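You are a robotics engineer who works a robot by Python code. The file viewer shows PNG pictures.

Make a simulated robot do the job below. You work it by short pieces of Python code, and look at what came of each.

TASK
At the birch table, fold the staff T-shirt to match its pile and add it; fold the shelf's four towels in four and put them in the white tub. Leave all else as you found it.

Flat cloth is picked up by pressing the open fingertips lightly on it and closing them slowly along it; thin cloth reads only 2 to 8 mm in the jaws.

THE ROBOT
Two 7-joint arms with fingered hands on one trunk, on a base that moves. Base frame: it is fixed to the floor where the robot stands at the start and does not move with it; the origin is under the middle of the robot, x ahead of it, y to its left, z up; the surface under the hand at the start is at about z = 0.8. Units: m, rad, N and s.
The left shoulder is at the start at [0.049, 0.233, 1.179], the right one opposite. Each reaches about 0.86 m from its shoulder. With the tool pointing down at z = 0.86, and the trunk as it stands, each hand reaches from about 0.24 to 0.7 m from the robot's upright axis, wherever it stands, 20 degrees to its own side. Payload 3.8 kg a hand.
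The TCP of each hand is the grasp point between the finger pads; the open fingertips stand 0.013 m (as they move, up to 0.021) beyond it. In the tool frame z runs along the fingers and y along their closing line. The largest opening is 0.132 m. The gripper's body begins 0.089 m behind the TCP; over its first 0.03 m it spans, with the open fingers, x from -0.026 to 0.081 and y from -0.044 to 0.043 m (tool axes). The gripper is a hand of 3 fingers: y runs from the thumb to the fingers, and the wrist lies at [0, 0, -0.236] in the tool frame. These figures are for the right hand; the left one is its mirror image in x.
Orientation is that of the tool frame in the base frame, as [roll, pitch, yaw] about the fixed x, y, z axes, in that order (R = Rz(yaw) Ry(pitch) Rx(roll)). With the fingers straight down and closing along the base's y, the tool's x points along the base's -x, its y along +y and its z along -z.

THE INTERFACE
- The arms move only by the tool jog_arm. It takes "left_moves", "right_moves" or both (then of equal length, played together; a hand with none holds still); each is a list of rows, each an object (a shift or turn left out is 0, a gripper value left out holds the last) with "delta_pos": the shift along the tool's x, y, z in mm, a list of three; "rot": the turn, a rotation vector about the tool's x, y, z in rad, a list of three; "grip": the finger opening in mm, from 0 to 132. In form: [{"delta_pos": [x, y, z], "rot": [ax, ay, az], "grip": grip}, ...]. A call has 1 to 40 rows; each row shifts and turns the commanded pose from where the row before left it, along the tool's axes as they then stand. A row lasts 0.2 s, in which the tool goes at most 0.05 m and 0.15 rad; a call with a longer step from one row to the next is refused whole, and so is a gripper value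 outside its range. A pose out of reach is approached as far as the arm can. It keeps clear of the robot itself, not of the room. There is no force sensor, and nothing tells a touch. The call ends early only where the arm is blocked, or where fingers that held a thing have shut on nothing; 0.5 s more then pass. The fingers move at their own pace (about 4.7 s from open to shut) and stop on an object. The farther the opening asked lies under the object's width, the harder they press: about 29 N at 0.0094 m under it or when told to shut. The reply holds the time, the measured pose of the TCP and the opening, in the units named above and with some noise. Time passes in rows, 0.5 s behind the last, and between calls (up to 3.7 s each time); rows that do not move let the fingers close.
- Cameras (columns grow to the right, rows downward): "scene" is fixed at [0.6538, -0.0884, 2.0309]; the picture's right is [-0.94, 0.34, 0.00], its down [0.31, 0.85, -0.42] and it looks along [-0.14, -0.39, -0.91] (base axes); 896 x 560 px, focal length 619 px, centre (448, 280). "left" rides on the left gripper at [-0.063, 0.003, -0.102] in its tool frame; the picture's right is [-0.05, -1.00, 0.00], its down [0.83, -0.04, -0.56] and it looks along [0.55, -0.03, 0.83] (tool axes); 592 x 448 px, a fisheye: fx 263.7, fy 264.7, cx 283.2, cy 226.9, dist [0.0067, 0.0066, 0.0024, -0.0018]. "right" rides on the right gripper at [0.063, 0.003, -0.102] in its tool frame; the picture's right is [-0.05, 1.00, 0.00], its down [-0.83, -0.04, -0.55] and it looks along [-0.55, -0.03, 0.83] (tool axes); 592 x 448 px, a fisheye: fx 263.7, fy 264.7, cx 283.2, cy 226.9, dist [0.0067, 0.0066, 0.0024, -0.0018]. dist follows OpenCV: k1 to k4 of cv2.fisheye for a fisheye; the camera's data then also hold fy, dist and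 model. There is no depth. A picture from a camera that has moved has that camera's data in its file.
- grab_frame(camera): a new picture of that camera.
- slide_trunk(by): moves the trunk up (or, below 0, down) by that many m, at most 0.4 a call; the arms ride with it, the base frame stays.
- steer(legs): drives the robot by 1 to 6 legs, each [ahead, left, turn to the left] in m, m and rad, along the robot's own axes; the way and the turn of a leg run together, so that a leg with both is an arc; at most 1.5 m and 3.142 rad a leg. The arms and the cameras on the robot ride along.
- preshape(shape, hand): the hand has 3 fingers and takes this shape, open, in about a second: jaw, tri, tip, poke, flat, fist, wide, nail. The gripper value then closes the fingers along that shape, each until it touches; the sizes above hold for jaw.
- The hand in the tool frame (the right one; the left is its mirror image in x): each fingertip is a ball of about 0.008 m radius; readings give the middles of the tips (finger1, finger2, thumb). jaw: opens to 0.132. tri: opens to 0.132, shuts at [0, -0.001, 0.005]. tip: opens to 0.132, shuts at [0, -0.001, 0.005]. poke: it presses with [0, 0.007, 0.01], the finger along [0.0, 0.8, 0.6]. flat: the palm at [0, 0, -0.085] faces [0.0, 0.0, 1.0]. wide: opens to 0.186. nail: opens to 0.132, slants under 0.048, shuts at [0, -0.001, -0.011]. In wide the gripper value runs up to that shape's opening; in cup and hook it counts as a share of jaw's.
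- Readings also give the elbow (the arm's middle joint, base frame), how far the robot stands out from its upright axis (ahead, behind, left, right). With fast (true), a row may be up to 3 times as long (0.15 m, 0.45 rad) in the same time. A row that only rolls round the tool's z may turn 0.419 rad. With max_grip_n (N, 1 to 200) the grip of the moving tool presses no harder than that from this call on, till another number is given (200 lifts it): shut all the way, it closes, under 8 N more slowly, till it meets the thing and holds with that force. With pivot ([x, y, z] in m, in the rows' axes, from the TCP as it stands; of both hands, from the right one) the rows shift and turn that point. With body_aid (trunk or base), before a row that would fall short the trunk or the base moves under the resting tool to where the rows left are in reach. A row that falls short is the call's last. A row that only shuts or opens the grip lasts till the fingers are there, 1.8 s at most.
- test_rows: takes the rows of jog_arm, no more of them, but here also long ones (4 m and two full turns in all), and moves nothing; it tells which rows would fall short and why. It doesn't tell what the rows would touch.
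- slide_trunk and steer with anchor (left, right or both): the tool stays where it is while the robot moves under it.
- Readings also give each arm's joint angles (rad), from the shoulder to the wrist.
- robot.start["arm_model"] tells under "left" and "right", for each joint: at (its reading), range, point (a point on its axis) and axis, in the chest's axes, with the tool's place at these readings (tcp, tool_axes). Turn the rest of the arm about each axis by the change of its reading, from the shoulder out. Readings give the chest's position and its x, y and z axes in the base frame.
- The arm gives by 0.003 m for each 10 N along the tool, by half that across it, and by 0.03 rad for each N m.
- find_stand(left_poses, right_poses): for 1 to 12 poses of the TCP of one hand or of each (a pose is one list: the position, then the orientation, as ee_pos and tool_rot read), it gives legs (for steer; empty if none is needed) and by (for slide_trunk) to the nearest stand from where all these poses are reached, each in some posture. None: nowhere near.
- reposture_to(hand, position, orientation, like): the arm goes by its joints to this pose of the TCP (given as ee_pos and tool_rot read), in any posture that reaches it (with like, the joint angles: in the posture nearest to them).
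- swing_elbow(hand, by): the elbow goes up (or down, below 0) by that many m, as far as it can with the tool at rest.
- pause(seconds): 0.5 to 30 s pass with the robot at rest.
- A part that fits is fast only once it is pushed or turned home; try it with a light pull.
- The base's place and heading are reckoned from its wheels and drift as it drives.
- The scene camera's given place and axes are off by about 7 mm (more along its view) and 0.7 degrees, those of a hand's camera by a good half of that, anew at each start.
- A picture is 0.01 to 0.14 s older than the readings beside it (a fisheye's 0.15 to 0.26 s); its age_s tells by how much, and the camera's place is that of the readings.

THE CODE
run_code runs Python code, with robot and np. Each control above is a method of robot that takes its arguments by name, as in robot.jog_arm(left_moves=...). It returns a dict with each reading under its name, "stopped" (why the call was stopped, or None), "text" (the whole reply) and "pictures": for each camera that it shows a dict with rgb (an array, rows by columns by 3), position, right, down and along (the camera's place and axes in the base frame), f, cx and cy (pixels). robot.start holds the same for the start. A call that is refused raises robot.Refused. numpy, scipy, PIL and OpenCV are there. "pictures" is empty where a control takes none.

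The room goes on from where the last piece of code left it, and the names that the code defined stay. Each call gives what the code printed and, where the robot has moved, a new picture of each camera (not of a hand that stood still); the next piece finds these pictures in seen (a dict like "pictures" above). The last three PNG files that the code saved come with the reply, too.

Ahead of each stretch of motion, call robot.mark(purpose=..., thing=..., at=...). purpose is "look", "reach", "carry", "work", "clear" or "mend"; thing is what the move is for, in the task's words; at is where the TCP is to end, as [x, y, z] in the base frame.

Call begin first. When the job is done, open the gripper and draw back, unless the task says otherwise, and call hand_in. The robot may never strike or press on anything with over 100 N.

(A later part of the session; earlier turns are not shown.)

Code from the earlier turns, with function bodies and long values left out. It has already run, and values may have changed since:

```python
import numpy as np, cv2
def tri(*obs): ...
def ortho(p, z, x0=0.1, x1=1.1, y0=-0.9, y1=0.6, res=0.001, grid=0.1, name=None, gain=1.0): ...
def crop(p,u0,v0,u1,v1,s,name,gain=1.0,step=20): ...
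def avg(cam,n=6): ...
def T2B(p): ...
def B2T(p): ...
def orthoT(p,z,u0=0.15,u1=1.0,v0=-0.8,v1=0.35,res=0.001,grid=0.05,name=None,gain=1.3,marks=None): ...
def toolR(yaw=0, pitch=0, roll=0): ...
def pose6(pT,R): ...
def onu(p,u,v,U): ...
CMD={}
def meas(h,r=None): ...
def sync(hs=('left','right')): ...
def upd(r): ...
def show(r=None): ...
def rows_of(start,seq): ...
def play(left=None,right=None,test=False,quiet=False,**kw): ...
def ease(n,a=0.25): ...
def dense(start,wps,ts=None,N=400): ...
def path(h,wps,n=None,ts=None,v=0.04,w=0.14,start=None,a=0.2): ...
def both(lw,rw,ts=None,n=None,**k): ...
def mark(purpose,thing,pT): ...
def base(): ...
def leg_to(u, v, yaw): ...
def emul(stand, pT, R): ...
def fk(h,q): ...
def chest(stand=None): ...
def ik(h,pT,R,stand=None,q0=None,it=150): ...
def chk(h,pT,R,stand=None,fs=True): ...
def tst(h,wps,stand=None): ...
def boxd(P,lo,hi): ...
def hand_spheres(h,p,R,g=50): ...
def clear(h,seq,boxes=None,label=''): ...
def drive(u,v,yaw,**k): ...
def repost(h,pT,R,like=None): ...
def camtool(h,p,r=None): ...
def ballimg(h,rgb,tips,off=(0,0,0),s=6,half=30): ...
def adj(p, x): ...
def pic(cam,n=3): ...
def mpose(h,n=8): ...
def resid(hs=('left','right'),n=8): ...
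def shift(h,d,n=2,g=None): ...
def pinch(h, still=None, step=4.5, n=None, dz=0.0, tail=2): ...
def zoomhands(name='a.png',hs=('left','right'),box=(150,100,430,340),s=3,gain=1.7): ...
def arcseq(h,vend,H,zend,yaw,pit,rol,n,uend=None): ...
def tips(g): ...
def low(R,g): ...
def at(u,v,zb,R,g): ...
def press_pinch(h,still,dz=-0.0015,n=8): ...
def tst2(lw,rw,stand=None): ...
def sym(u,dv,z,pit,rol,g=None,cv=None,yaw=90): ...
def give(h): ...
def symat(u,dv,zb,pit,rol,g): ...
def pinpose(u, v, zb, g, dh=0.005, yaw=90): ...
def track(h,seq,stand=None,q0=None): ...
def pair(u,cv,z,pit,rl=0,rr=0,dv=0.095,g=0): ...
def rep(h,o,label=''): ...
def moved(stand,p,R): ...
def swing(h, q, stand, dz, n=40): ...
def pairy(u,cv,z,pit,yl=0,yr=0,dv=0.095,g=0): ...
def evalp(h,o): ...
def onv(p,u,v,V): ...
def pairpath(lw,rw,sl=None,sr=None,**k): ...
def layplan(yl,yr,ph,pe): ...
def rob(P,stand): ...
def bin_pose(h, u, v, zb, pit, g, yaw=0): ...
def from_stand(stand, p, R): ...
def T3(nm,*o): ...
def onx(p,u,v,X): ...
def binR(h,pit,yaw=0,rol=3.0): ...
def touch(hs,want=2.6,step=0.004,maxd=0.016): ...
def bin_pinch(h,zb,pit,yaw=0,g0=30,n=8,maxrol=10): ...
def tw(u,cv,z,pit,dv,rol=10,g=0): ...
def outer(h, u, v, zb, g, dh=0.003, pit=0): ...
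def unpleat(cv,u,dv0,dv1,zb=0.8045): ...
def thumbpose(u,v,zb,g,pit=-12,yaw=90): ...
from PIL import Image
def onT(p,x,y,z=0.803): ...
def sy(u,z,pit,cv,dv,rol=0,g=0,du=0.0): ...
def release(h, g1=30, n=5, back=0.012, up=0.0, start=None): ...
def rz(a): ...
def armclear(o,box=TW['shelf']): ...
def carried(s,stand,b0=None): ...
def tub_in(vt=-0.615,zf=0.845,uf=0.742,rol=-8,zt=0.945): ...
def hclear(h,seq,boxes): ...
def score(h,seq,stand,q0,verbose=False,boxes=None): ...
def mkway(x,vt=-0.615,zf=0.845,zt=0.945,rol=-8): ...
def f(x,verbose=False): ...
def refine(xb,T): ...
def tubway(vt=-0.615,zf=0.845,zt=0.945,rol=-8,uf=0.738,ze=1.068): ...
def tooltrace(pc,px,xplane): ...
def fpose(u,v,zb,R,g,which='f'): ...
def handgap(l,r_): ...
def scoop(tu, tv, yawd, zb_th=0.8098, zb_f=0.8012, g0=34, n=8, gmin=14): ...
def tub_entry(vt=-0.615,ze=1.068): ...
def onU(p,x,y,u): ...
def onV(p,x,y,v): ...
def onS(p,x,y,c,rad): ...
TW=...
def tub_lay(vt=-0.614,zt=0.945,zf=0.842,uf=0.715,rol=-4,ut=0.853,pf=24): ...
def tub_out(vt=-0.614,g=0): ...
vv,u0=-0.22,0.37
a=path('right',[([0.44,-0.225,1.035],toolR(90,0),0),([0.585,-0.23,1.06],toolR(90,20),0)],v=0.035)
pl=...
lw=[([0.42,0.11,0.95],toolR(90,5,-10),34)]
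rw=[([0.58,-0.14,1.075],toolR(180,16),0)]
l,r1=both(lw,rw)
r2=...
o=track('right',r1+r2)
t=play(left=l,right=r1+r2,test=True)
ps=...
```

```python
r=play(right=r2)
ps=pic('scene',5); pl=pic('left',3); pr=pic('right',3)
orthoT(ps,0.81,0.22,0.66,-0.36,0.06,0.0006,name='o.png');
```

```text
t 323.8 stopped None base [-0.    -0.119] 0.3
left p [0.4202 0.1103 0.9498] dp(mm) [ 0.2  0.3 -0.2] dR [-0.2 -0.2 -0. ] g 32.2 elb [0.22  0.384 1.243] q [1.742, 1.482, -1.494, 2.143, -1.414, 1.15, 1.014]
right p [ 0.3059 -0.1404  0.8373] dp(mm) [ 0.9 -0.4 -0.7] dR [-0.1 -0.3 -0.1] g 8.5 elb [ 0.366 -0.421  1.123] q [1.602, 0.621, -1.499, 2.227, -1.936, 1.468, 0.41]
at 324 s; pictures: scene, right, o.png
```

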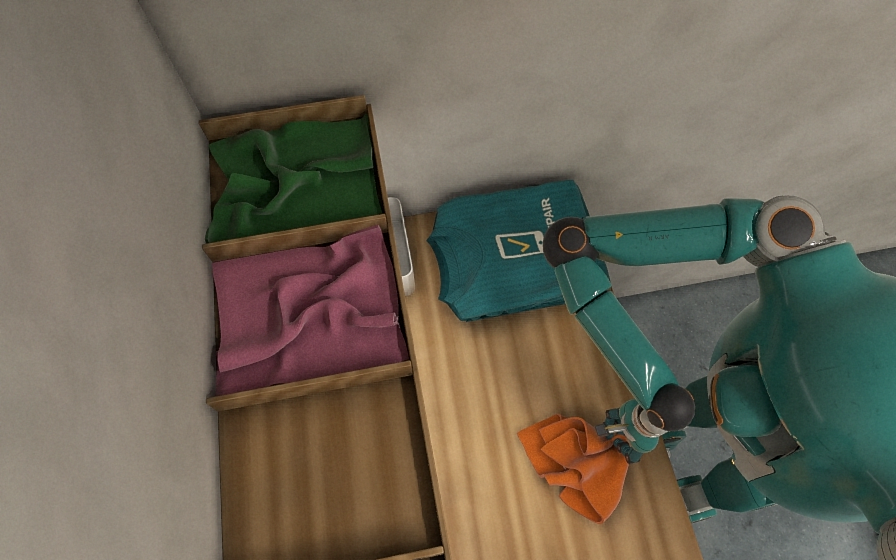

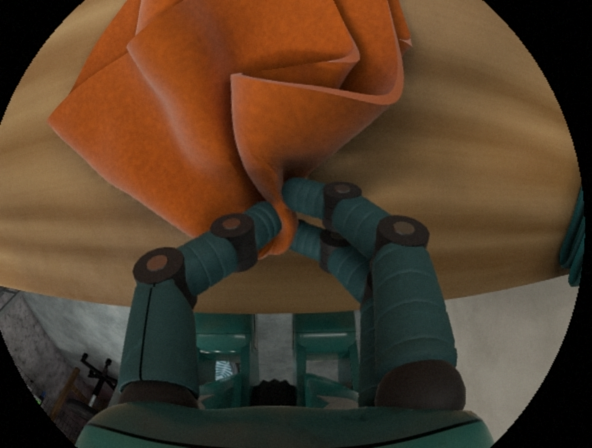

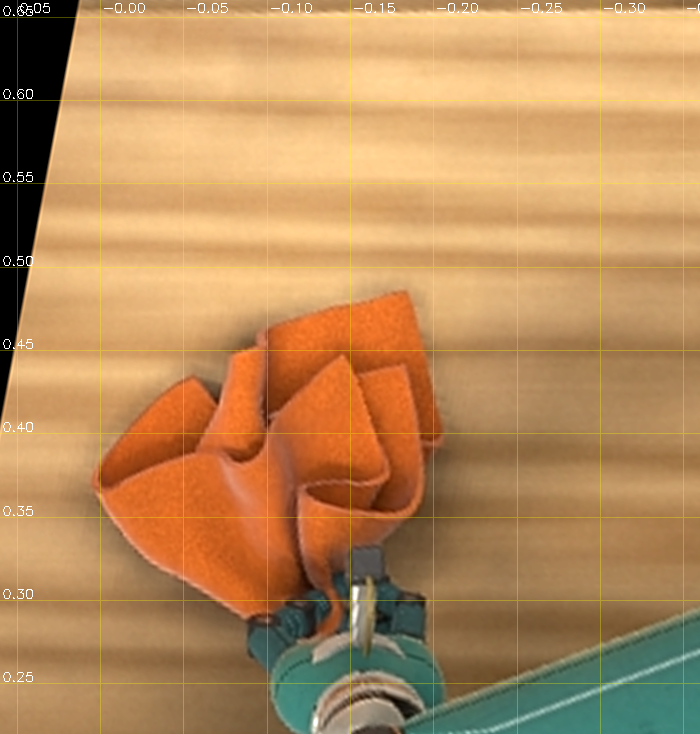

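```python
ps=pic('scene',10); pl=pic('left',6); pr=pic('right',4)
crop(ps,508,405,640,530,8,'c1.png',1.35); crop(pl,150,230,350,380,5,'c3.png',1.6); crop(pr,30,0,430,270,3,'c2.png',1.7);
```

```text
at 324 s; pictures: c1.png, c3.png, c2.png
```

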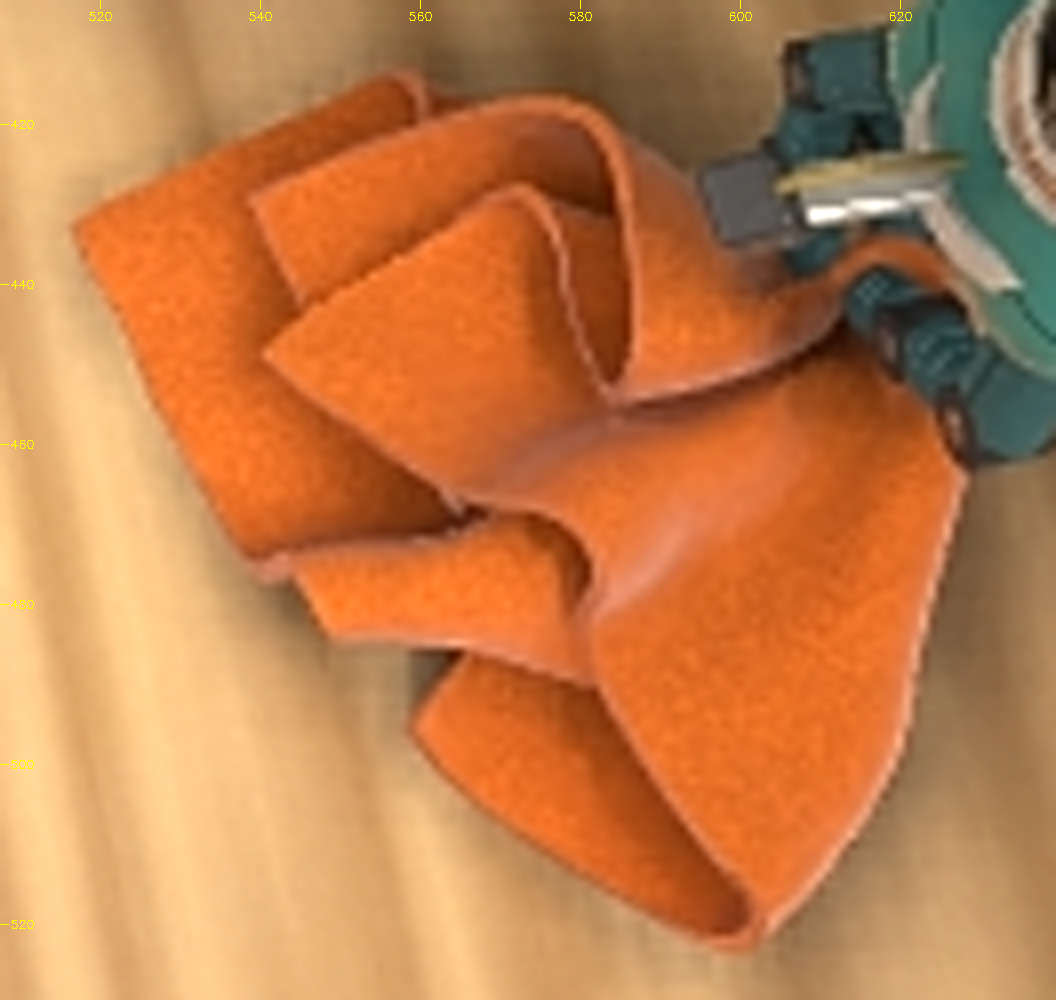

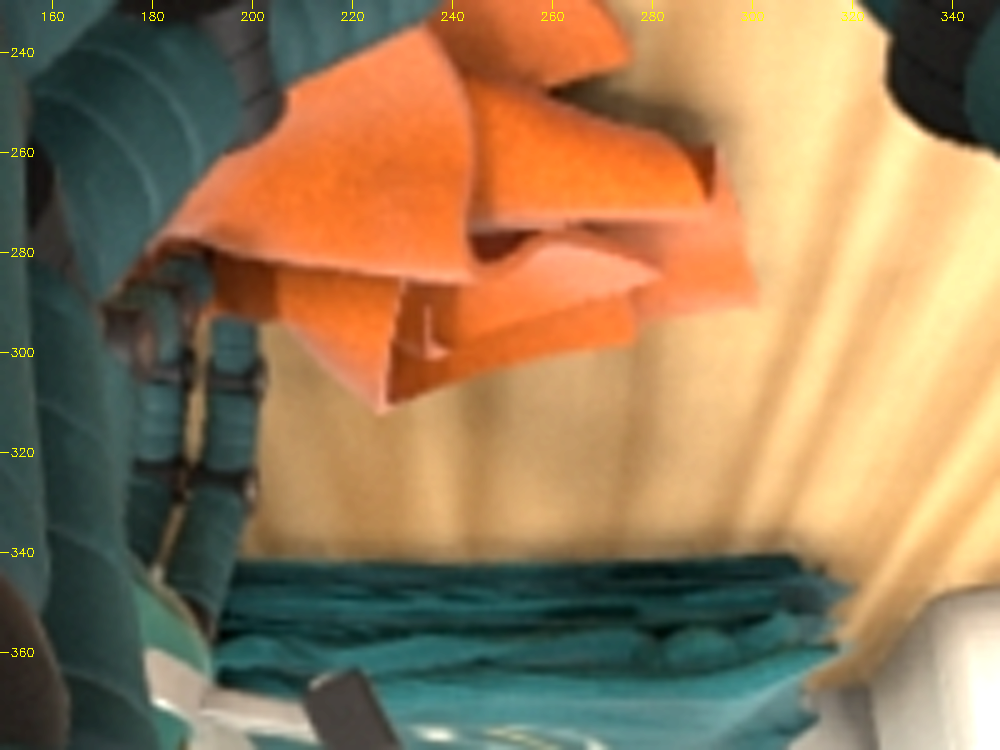

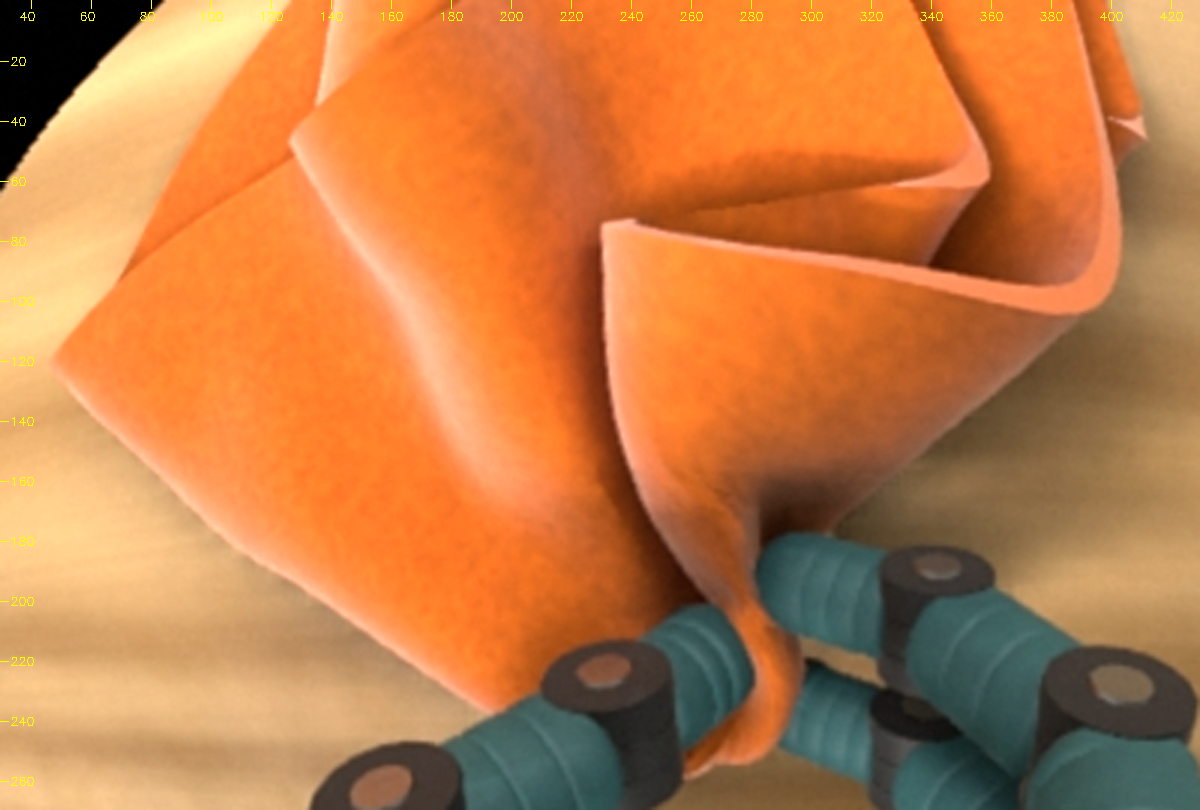

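```python
C4=T3('C4',(ps,559,495.5),(pl,275.5,243)); C3=T3('C3',(ps,516.5,433),(pl,301,291)); T3('C1',(ps,540.5,449),(pl,281,284.5)); T3('C2',(ps,538.5,430),(pl,276.5,297.5)); T3('pleat',(ps,548.5,484),(pl,290,273))
for z in (0.804,0.81,0.816): print(z,'C4',onT(pl,275.5,243,z).round(3),onT(ps,559,495.5,z).round(3),'C3',onT(pl,301,291,z).round(3),onT(ps,516.5,433,z).round(3))
def fpin(u,v,zb,g,dh,yaw):
    # two fingers' middle at (u,v), undersides at zb, thumb dh higher; any yaw (0: fingers on the left)
    t=tips(g); span=t[0,1]-t[2,1]; a=np.degrees(np.arcsin((dh-0.0007)/span))
    R=rz(yaw-90)@toolR(90,a,0)
    return (np.array([u,v,zb+0.008])-R@t[:2].mean(0),R,g)
q=fpin(0.41,-0.055,0.8025,30,0.025,-43); print(q[0],q[0]+tips(30)@q[1].T)
```

```text
C4 [ 0.4368 -0.055   0.8232] [0.0005 0.0005]
C3 [ 0.4861 -0.1823  0.8157] [0.0003 0.0003]
C1 [ 0.4496 -0.1427  0.8272] [0.0004 0.0004]
C2 [ 0.4447 -0.178   0.8288] [0.0007 0.0007]
pleat [ 0.455  -0.076   0.8542] [0.0007 0.0007]
0.804 C4 [ 0.439 -0.076  0.804] [ 0.433 -0.056  0.804] C3 [ 0.49  -0.201  0.804] [ 0.485 -0.184  0.804]
0.81 C4 [ 0.439 -0.069  0.81 ] [ 0.434 -0.056  0.81 ] C3 [ 0.488 -0.192  0.81 ] [ 0.486 -0.183  0.81 ]
0.816 C4 [ 0.438 -0.063  0.816] [ 0.435 -0.056  0.816] C3 [ 0.486 -0.182  0.816] [ 0.486 -0.182  0.816]
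[ 0.39811244 -0.06774784  0.8266604 ] [[ 0.40122376 -0.04681602  0.8105    ]
 [ 0.41877624 -0.06318398  0.8105    ]
 [ 0.38313087 -0.08381362  0.83539729]]
at 324 s; pictures: none, as the robot has not moved
```

```python
P=np.array([0.413,-0.052]); dirn=np.array([np.cos(np.radians(47)),np.sin(np.radians(47))])
q=fpin(*P,0.8022,14,0.016,-43)
mark('mend','orange towel',q[0])
l=path('left',[(q[0]+[0.015,0.03,0.06],q[1],14),(q[0]+[0.002,0.002,0.02],q[1],14),q])
r_=[CMD['right']]*len(l)
e1=fpin(*(P+dirn*0.03),0.8018,24,0.02,-43); e2=fpin(*(P+dirn*0.06),0.8018,36,0.022,-43)
l2=path('left',[e1,e2],start=l[-1],n=7)
r2=path('right',[([0.30,-0.165,0.875],toolR(180,4),0)],n=7)
print('gap',handgap(l+l2,r_+r2)); o=track('left',l+l2); rep('left',o)
t=play(left=l+l2,right=r_+r2,test=True)
if 'every row' in t['text']:
    r=play(left=l); print(give('left'))
```

```text
gap 0.061
    left maxerr 0.0002 elb vmin 0.269 zmin 1.11 end elb [0.33 0.27 1.12] wr vmin 0.027 margins [1.23 1.06 1.07 0.37 1.46 0.73 1.56]
test 28 rows, step 1 : every row is in reach
left fingertips at the last pose, as now bent (base frame): [[0.453, -0.093, 0.81], [0.438, -0.075, 0.81], [0.409, -0.112, 0.831]]
right fingertips at the last pose, as now bent (base frame): [[0.28, -0.223, 0.871], [0.256, -0.219, 0.869], [0.271, -0.206, 0.873]]
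t 328.5 stopped None base [-0.    -0.119] 0.3
left p [ 0.4062 -0.06    0.8217] dp(mm) [ 0.6 -0.  -0.2] dR [-0.2 -0.2 -0. ] g 15.5 elb [0.331 0.268 1.11 ] q [1.45, 0.862, -1.4, 1.639, -1.21, 1.162, -1.401]
right p [ 0.3059 -0.1402  0.8378] dp(mm) [ 0.9 -0.2 -0.2] dR [-0.1 -0.2 -0.1] g 8.5 elb [ 0.367 -0.421  1.124] q [1.602, 0.621, -1.497, 2.225, -1.932, 1.468, 0.408]
-0.22031939778688336
at 328 s; pictures: scene, left
```

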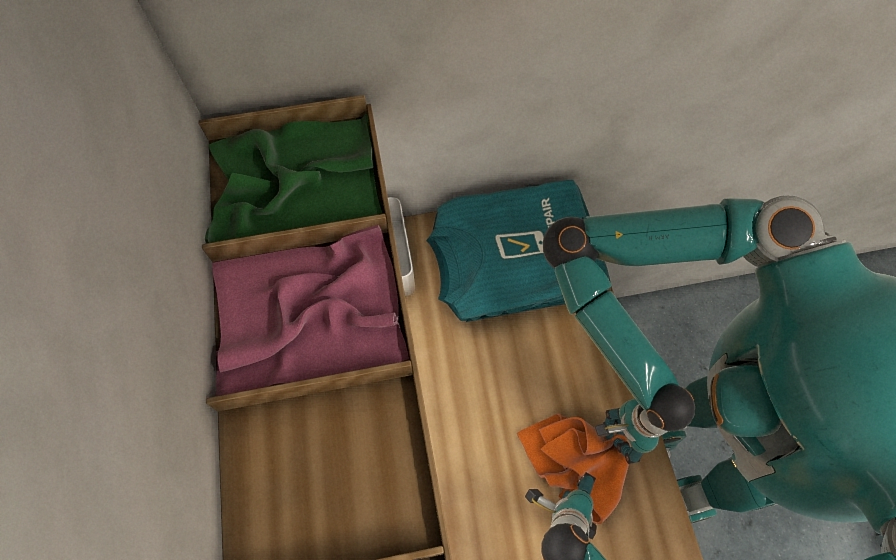

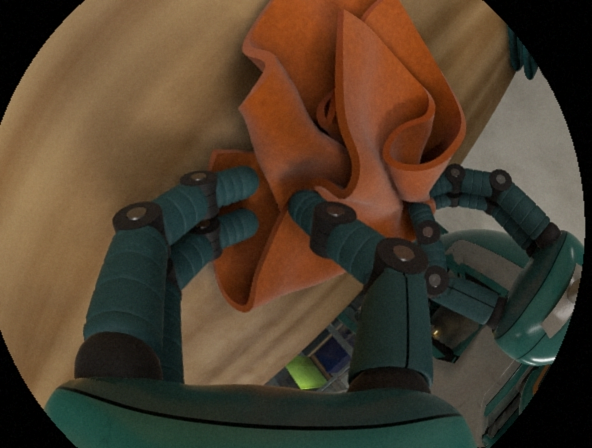

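```python
z0=CMD['left'][0][2]
touch(['left'],want=1.7,step=0.0025,maxd=0.008)
dz=CMD['left'][0][2]-z0; print(dz)
e1=fpin(*(P+dirn*0.03),0.8022+dz,24,0.02,-43); e2=fpin(*(P+dirn*0.06),0.8022+dz,36,0.022,-43)
l2=path('left',[e1,e2],n=7)
r=play(left=l2,right=r2); print(give('left'))
```

```text
[('left', np.float64(0.8194), np.float64(1.6))]
-0.0024999999999999467
t 330.9 stopped None base [-0.    -0.119] 0.3
left p [ 0.4376 -0.0263  0.8251] dp(mm) [-1.2 -2.   2.5] dR [-0.1 -0.3 -0.1] g 38.2 elb [0.33  0.274 1.124] q [1.487, 0.895, -1.412, 1.6, -1.264, 1.206, -1.428]
right p [ 0.3008 -0.1655  0.8741] dp(mm) [ 0.8 -0.5 -0.9] dR [ 0.  -0.2 -0.1] g 8.5 elb [ 0.361 -0.451  1.149] q [1.639, 0.735, -1.424, 2.313, -1.808, 1.482, 0.374]
2.4525928531554664
at 331 s; pictures: scene, right, left
```

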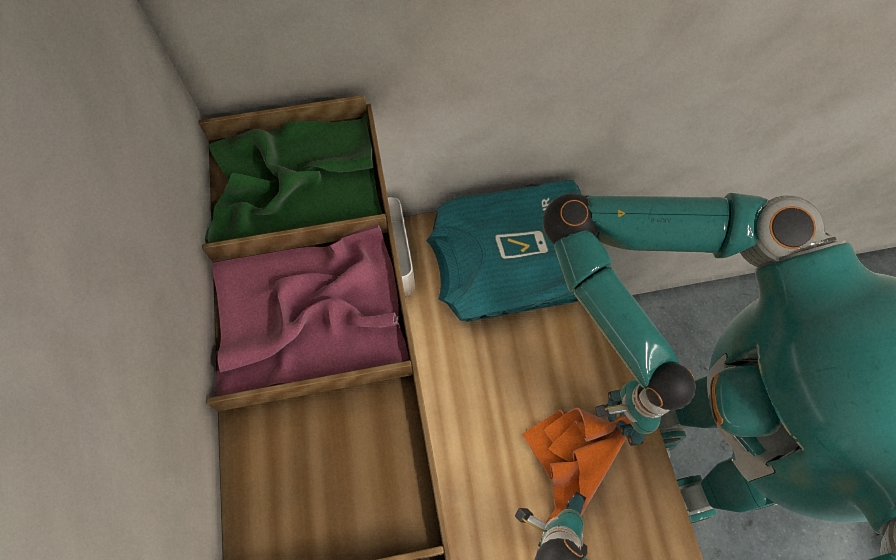

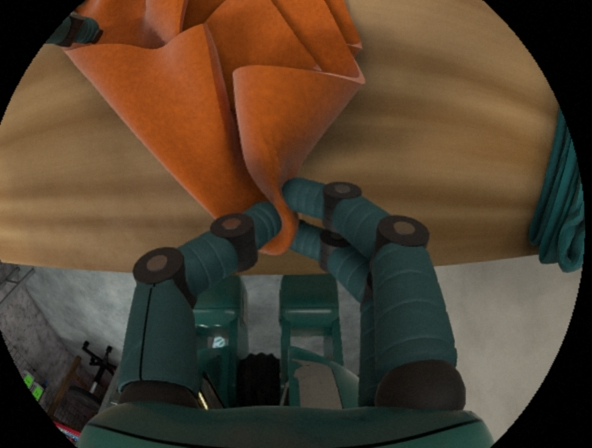

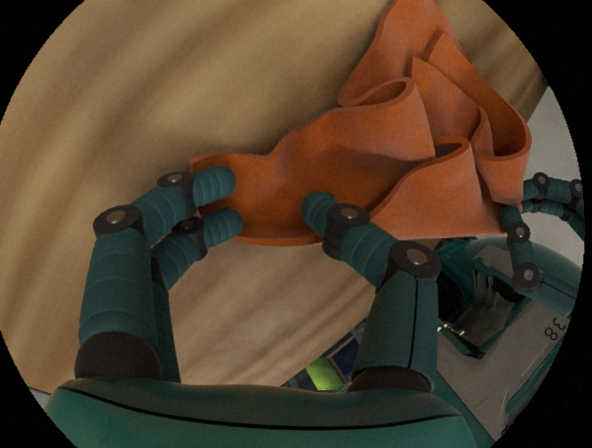

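```python
e3=fpin(*(P+dirn*0.06),0.8022+dz,34,0.0003,-43)
l=path('left',[e3],n=4); old=CMD['left']; CMD['left']=l[-1]; l+=pinch('left',1,n=8); CMD['left']=old
mark('mend','orange towel',l[-1][0])
r=play(left=l)
```

```text
t 334.3 stopped None base [-0.    -0.119] 0.3
left p [ 0.4457 -0.0182  0.814 ] dp(mm) [-1.8 -3.2  1.7] dR [-0.4  0.4 -0.3] g 10.4 elb [0.348 0.245 1.153] q [1.634, 0.833, -1.578, 1.791, -1.667, 1.225, -1.007]
right p [ 0.3024 -0.1644  0.874 ] dp(mm) [ 2.4  0.6 -1. ] dR [ 0.1 -0.4 -0.3] g 8.5 elb [ 0.362 -0.45   1.149] q [1.639, 0.733, -1.424, 2.307, -1.812, 1.482, 0.375]
at 334 s; pictures: scene, left
```

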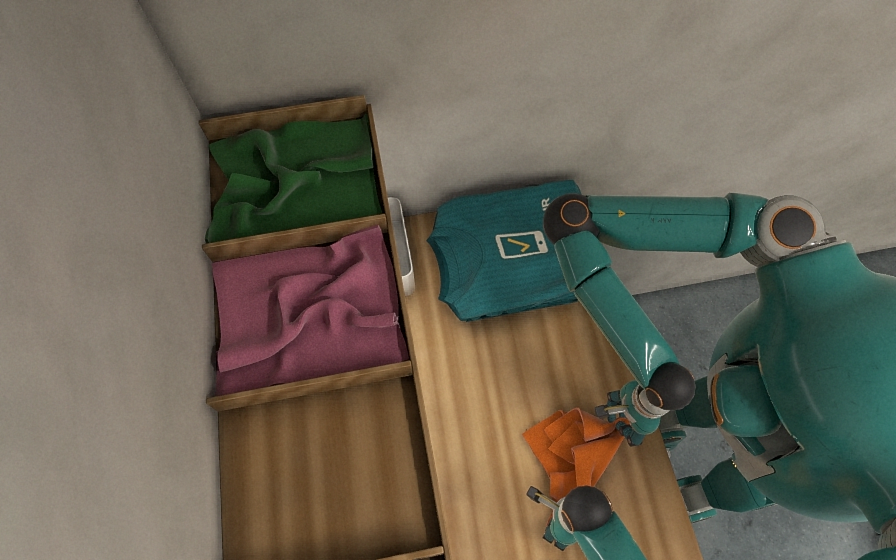

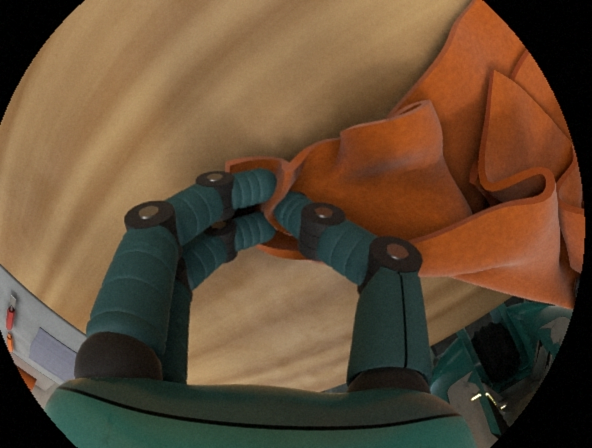

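```python
mark('mend','orange towel',[0.46,-0.19,0.875])
a=path('right',[([0.30,-0.16,0.84],toolR(180,4),0)],n=3)
a+=[(a[-1][0],a[-1][1],g) for g in (16,24,32)]
a+=path('right',[([0.305,-0.165,0.895],toolR(180,2),36),([0.40,-0.19,0.905],toolR(175,0),36),([0.465,-0.195,0.87],toolR(170,0),36)],start=a[-1])
print('gap',handgap([CMD['left']]*len(a),a))
t=play(right=a,test=True)
if 'every row' in t['text']:
    r=play(right=a)
    ps=pic('scene',5); pl=pic('left',3); pr=pic('right',3)
    ims=[orthoT(p,0.808,0.30,0.56,-0.28,-0.02,0.0005,marks=[CMD['right'][0]]) for p in (pl,pr,ps)]
    Image.fromarray(np.hstack(ims)).save('o.png')
```

```text
gap 0.062
test 14 rows, step 1 : every row is in reach
right fingertips at the last pose, as now bent (base frame): [[0.436, -0.281, 0.865], [0.413, -0.273, 0.865], [0.43, -0.262, 0.868]]
t 338.3 stopped None base [-0.    -0.119] 0.3
left p [ 0.4476 -0.0158  0.8136] dp(mm) [ 0.  -0.9  1.3] dR [-0.1  0.1 -0.2] g 9.7 elb [0.348 0.246 1.153] q [1.635, 0.836, -1.58, 1.791, -1.674, 1.229, -1.007]
right p [ 0.4649 -0.196   0.8688] dp(mm) [-0.1 -1.  -1.2] dR [ 0.1  0.1 -0.1] g 34.3 elb [ 0.356 -0.471  1.149] q [1.616, 0.794, -1.363, 1.733, -1.639, 1.429, -0.106]
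at 338 s; pictures: scene, right, o.png
```

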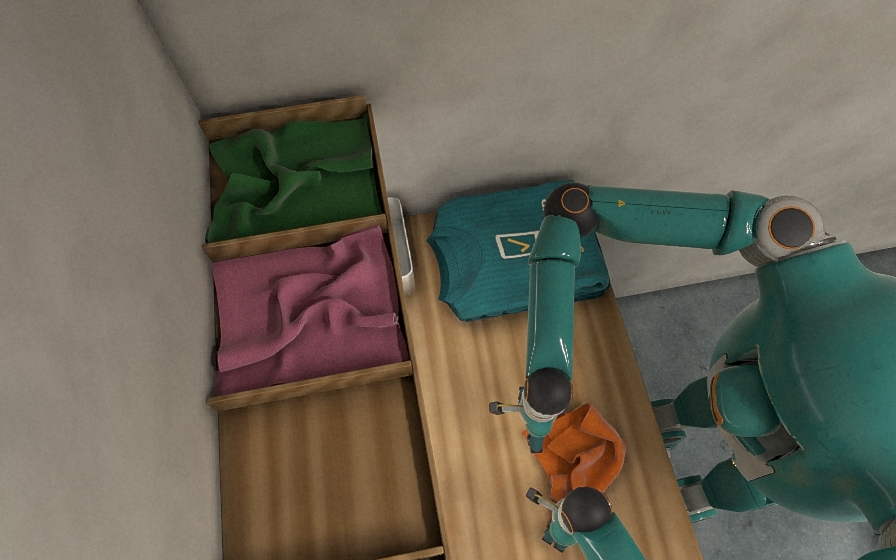

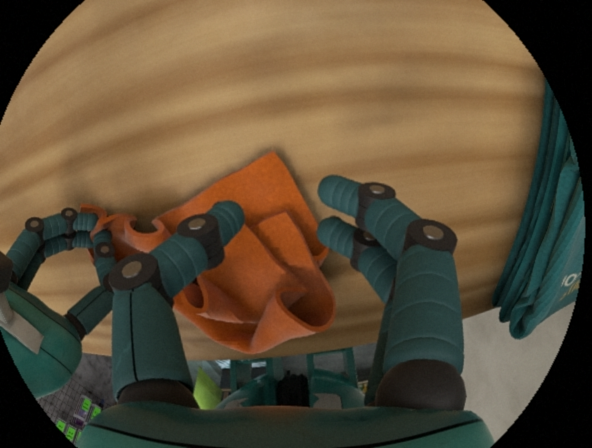

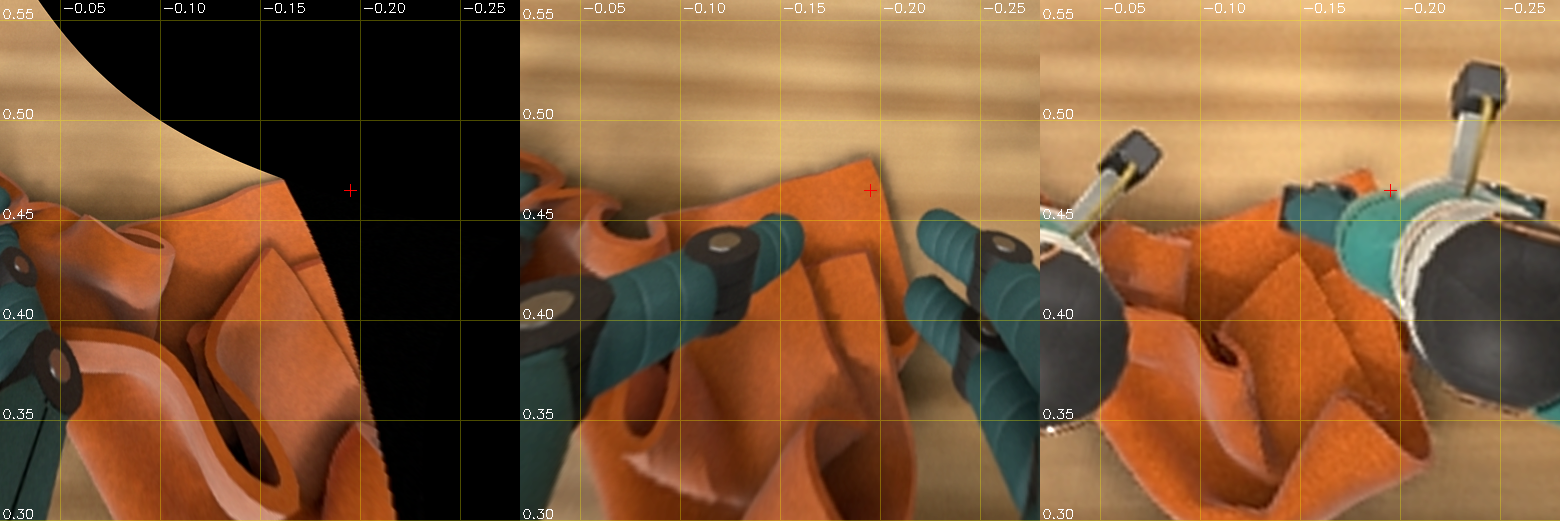

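```python
e=np.array([-0.259,0.966]); F=np.array([0.478,-0.194])+0.016*np.array([-0.966,-0.259])+0.008*e
q=fpin(*F,0.8008,34,0.0,195)
mark('mend','orange towel',q[0])
a=path('right',[(q[0]+[0.002,0,0.022],q[1],34),q],n=5)
r=play(right=a); print(give('right'))
```

```text
t 339.8 stopped None base [-0.    -0.119] 0.2
left p [ 0.4475 -0.0158  0.8135] dp(mm) [-0.  -0.8  1.2] dR [-0.1  0.1 -0.1] g 9.6 elb [0.348 0.246 1.153] q [1.634, 0.834, -1.581, 1.789, -1.674, 1.227, -1.007]
right p [ 0.455  -0.1657  0.8164] dp(mm) [1.1 0.2 3.3] dR [ 0.  -0.2  0.1] g 35.1 elb [ 0.363 -0.439  1.12 ] q [1.571, 0.67, -1.433, 1.672, -1.733, 1.368, -0.482]
3.250449762962515
at 340 s; pictures: scene, right
```

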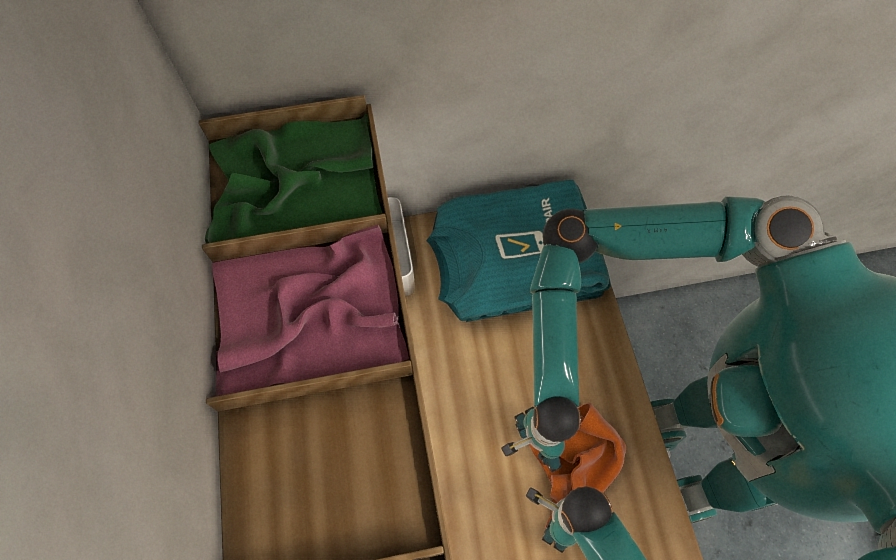

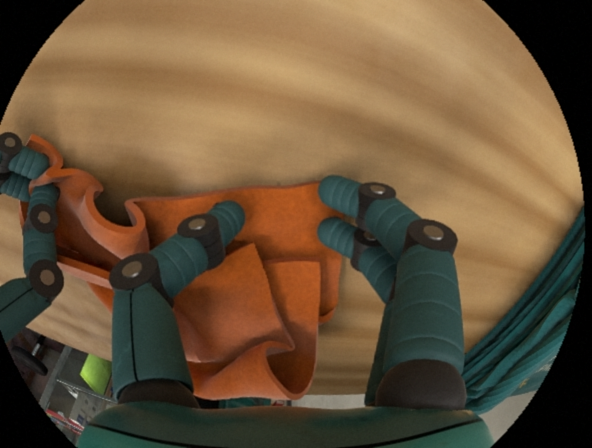

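```python
r=play(right=pinch('right',1,n=8))
```

```text
t 341.9 stopped None base [-0.    -0.119] 0.2
left p [ 0.4475 -0.0157  0.8135] dp(mm) [-0.  -0.7  1.2] dR [-0.1  0.1 -0.1] g 9.6 elb [0.348 0.246 1.153] q [1.635, 0.836, -1.58, 1.791, -1.674, 1.229, -1.007]
right p [ 0.4584 -0.1807  0.8146] dp(mm) [0.4 0.7 1.2] dR [0. 0. 0.] g 10.9 elb [ 0.359 -0.451  1.12 ] q [1.559, 0.709, -1.433, 1.682, -1.731, 1.36, -0.508]
at 342 s; pictures: scene, right
```

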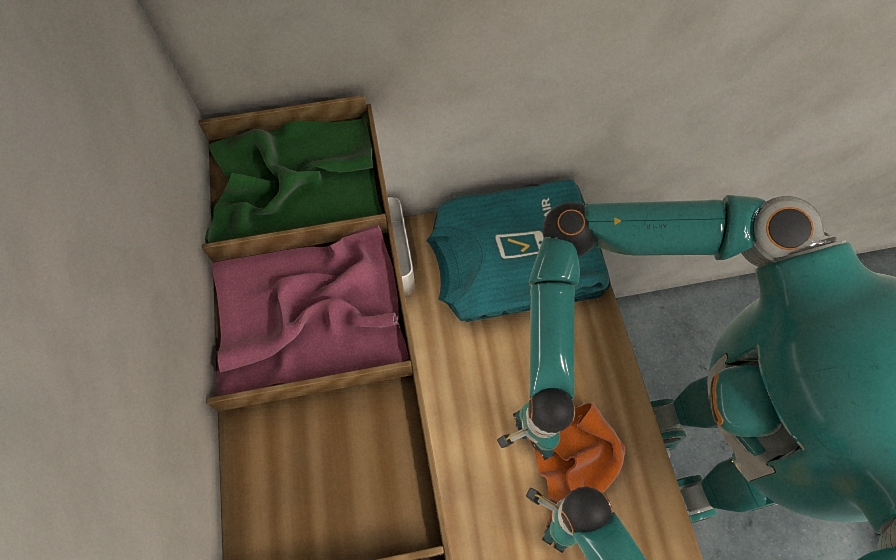

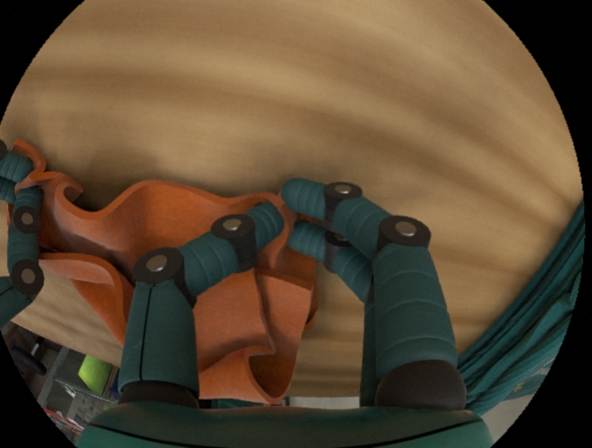

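```python
cv=-0.11
mark('mend','orange towel',[0.33,cv-0.105,1.115])
W=[([0.452,cv+0.10,0.87],rz(-30)@toolR(0,-3,-4),0),([0.452,cv-0.085,0.87],toolR(190,-3,4),0)],tw(0.43,cv,0.98,-10,0.102,8),tw(0.385,cv,1.085,-16,0.105,10),tw(0.33,cv,1.115,-20,0.105,10)
W=[(W[0][0],W[0][1])]+list(W[1:])
l,r_=pairpath([w[0] for w in W],[w[1] for w in W],v=0.03)
print('gap',handgap(l,r_)); rep('left',track('left',l)); rep('right',track('right',r_))
t=play(left=l,right=r_,test=True)
if 'every row' in t['text']:
    r=play(left=l,right=r_)
    ps=pic('scene',4); crop(ps,500,330,720,560,4,'c1.png',1.3)
```

```text
gap 0.066
    left maxerr 0.0002 elb vmin 0.248 zmin 1.16 end elb [0.29 0.3  1.29] wr vmin -0.014 margins [0.96 1.25 1.   0.58 1.22 0.37 2.01]
    right maxerr 0.0002 elb vmin -0.526 zmin 1.12 end elb [ 0.32 -0.53  1.25] wr vmin -0.254 margins [1.1  1.13 1.15 0.6  1.15 0.29 2.5 ]
test 15 rows, step 1 : every row is in reach
left fingertips at the last pose, as now bent (base frame): [[0.336, -0.056, 1.108], [0.314, -0.051, 1.116], [0.323, -0.067, 1.115]]
right fingertips at the last pose, as now bent (base frame): [[0.3, -0.275, 1.106], [0.277, -0.274, 1.114], [0.292, -0.259, 1.115]]
t 345.4 stopped None base [-0.    -0.119] 0.3
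left p [ 0.3293 -0.0048  1.1146] dp(mm) [-0.7  0.2 -0.4] dR [ 0.1 -0.2 -0.3] g 8.8 elb [0.29  0.303 1.289] q [2.009, 1.171, -1.248, 1.939, -0.78, 1.634, -0.328]
right p [ 0.3306 -0.2147  1.1139] dp(mm) [ 0.6  0.3 -1.1] dR [-0.   0.  -0.2] g 9.8 elb [ 0.315 -0.526  1.257] q [1.874, 1.08, -1.052, 1.923, -0.846, 1.702, -0.199]
at 348 s; pictures: scene, right, left, c1.png
```

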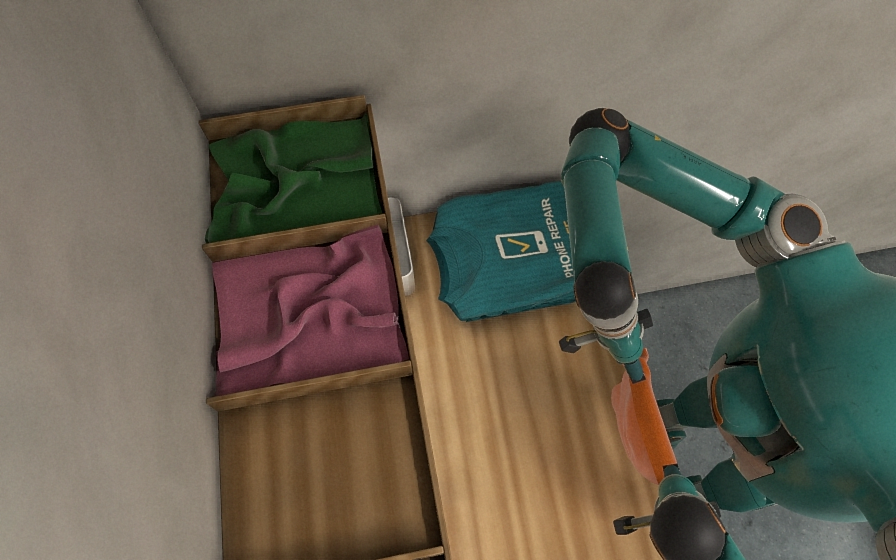

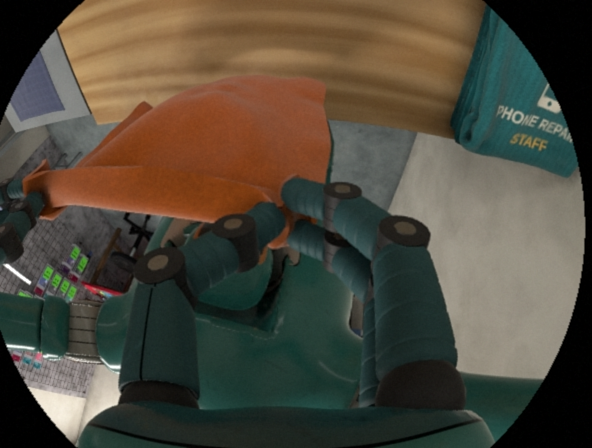

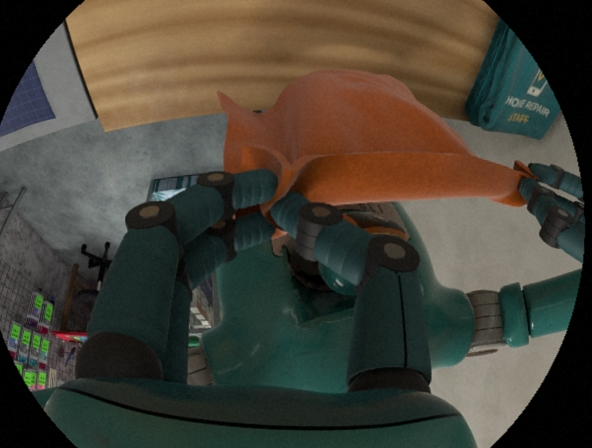

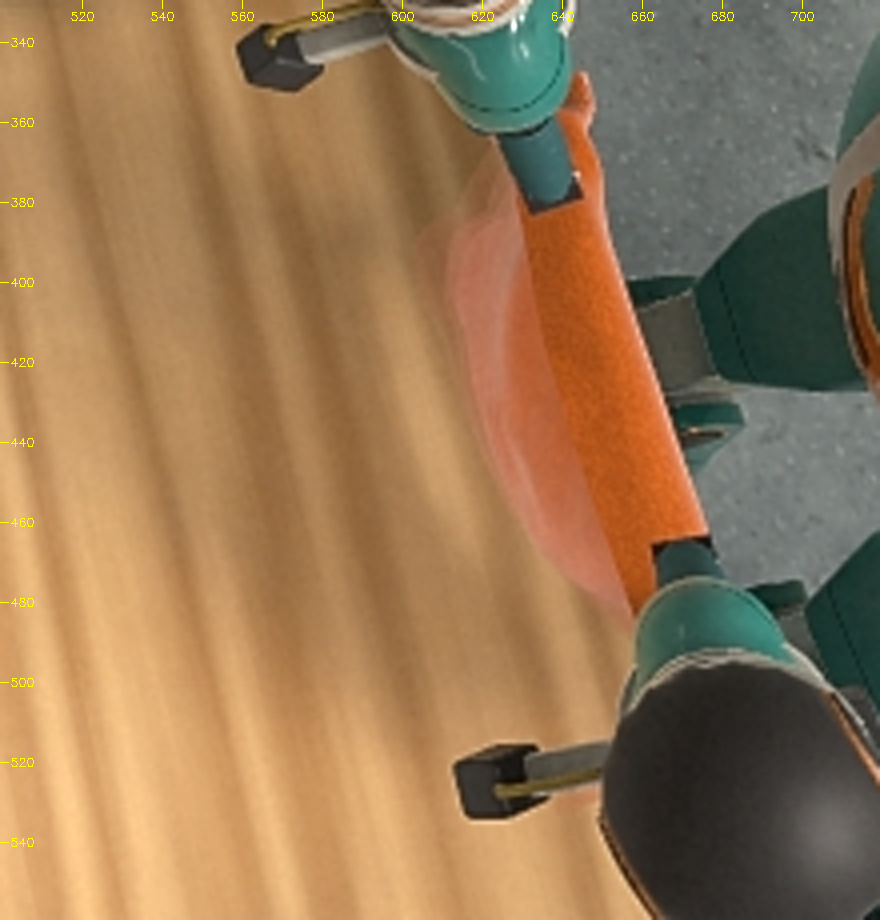

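```python
pl=pic('left',5); pr=pic('right',5)
crop(pl,190,50,560,260,3,'c3.png',1.7); crop(pr,10,50,380,260,3,'c2.png',1.7)
T3('BL',(pl,218,92),(pr,150,102)); T3('BR',(pl,403,82),(pr,326,87))
```

```text
BL [0.2782 0.0341 0.8693] [0.0009 0.0009]
BR [ 0.2941 -0.2297  0.8666] [0.0041 0.0041]
at 353 s; pictures: c3.png, c2.png
```

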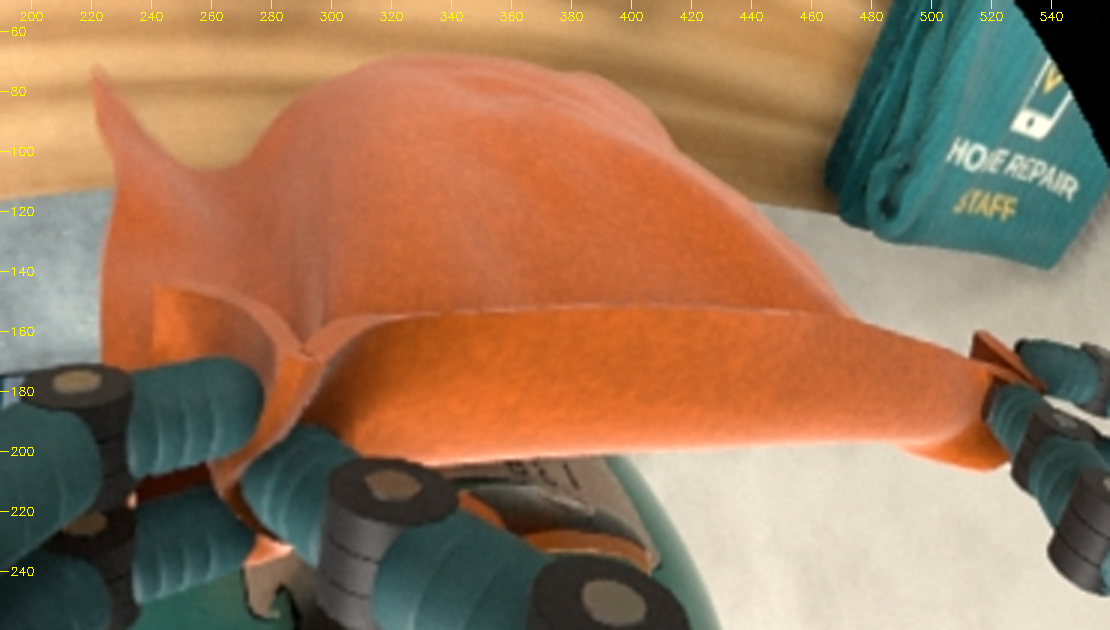

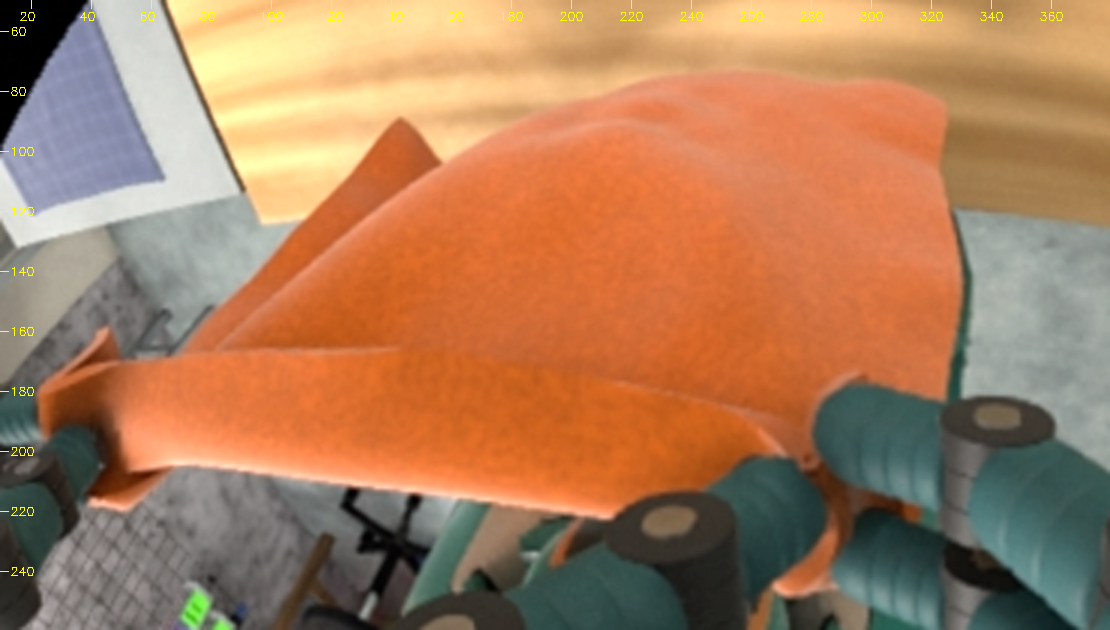

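```python
mark('mend','orange towel',[0.575,cv-0.105,0.82])
W=[tw(0.318,cv,1.075,-21,0.106,10),tw(0.355,cv,1.02,-19,0.106,10),tw(0.45,cv,0.92,-13,0.106,8),tw(0.535,cv,0.848,-6,0.106,4),tw(0.575,cv,0.8195,-1,0.104,0)]
l,r_=pairpath([w[0] for w in W],[w[1] for w in W],v=0.03)
for i,g in enumerate([13,18,24,30,36,40]):
    dv=0.117+(0.140-0.117)*(i+1)/6; dh=np.interp(g,[10,40],[0.002,0.009])
    l.append(outer('left',0.575,cv+dv,0.803,g,dh)); r_.append(outer('right',0.575,cv-dv,0.804,g,dh))
rep('left',track('left',l)); rep('right',track('right',r_)); clear('left',l)
t=play(left=l,right=r_,test=True)
if 'every row' in t['text']:
    r=play(left=l,right=r_)
    ps=pic('scene',4); pl=pic('left',3); pr=pic('right',3)
    ims=[orthoT(p,0.804,0.22,0.66,-0.32,0.1,0.001) for p in (pl,pr,ps)]
    Image.fromarray(np.hstack(ims)).save('o.png')
```

```text
    left maxerr 0.0002 elb vmin 0.186 zmin 1.14 end elb [0.36 0.22 1.14] wr vmin -0.006 margins [0.97 1.04 1.   0.48 1.39 0.39 2.2 ]
    right maxerr 0.0002 elb vmin -0.535 zmin 1.11 end elb [ 0.36 -0.45  1.11] wr vmin -0.257 margins [1.11 1.   1.16 0.5  1.26 0.32 2.24]
 left 24 rows; clearance {'shelf': (0.094, 14, 0)} zmin 0.845 vmin -0.059
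test 24 rows, step 1 : every row is in reach
left fingertips at the last pose, as now bent (base frame): [[0.58, -0.089, 0.817], [0.557, -0.085, 0.817], [0.566, -0.1, 0.82]]
right fingertips at the last pose, as now bent (base frame): [[0.542, -0.324, 0.816], [0.518, -0.322, 0.816], [0.532, -0.309, 0.82]]
t 358.3 stopped None base [-0.    -0.119] 0.3
left p [0.5749 0.0013 0.8213] dp(mm) [-0.1 -1.4  1.5] dR [ 0.  -0.1 -0.1] g 44.4 elb [0.356 0.223 1.139] q [1.616, 0.75, -1.499, 1.227, -1.424, 1.176, -0.798]
right p [ 0.5756 -0.2237  0.8209] dp(mm) [ 0.6 -1.   0.1] dR [-0.1 -0.1  0.1] g 44.0 elb [ 0.358 -0.454  1.116] q [1.541, 0.712, -1.346, 1.218, -1.548, 1.262, -0.763]
at 358 s; pictures: scene, right, left, o.png
```

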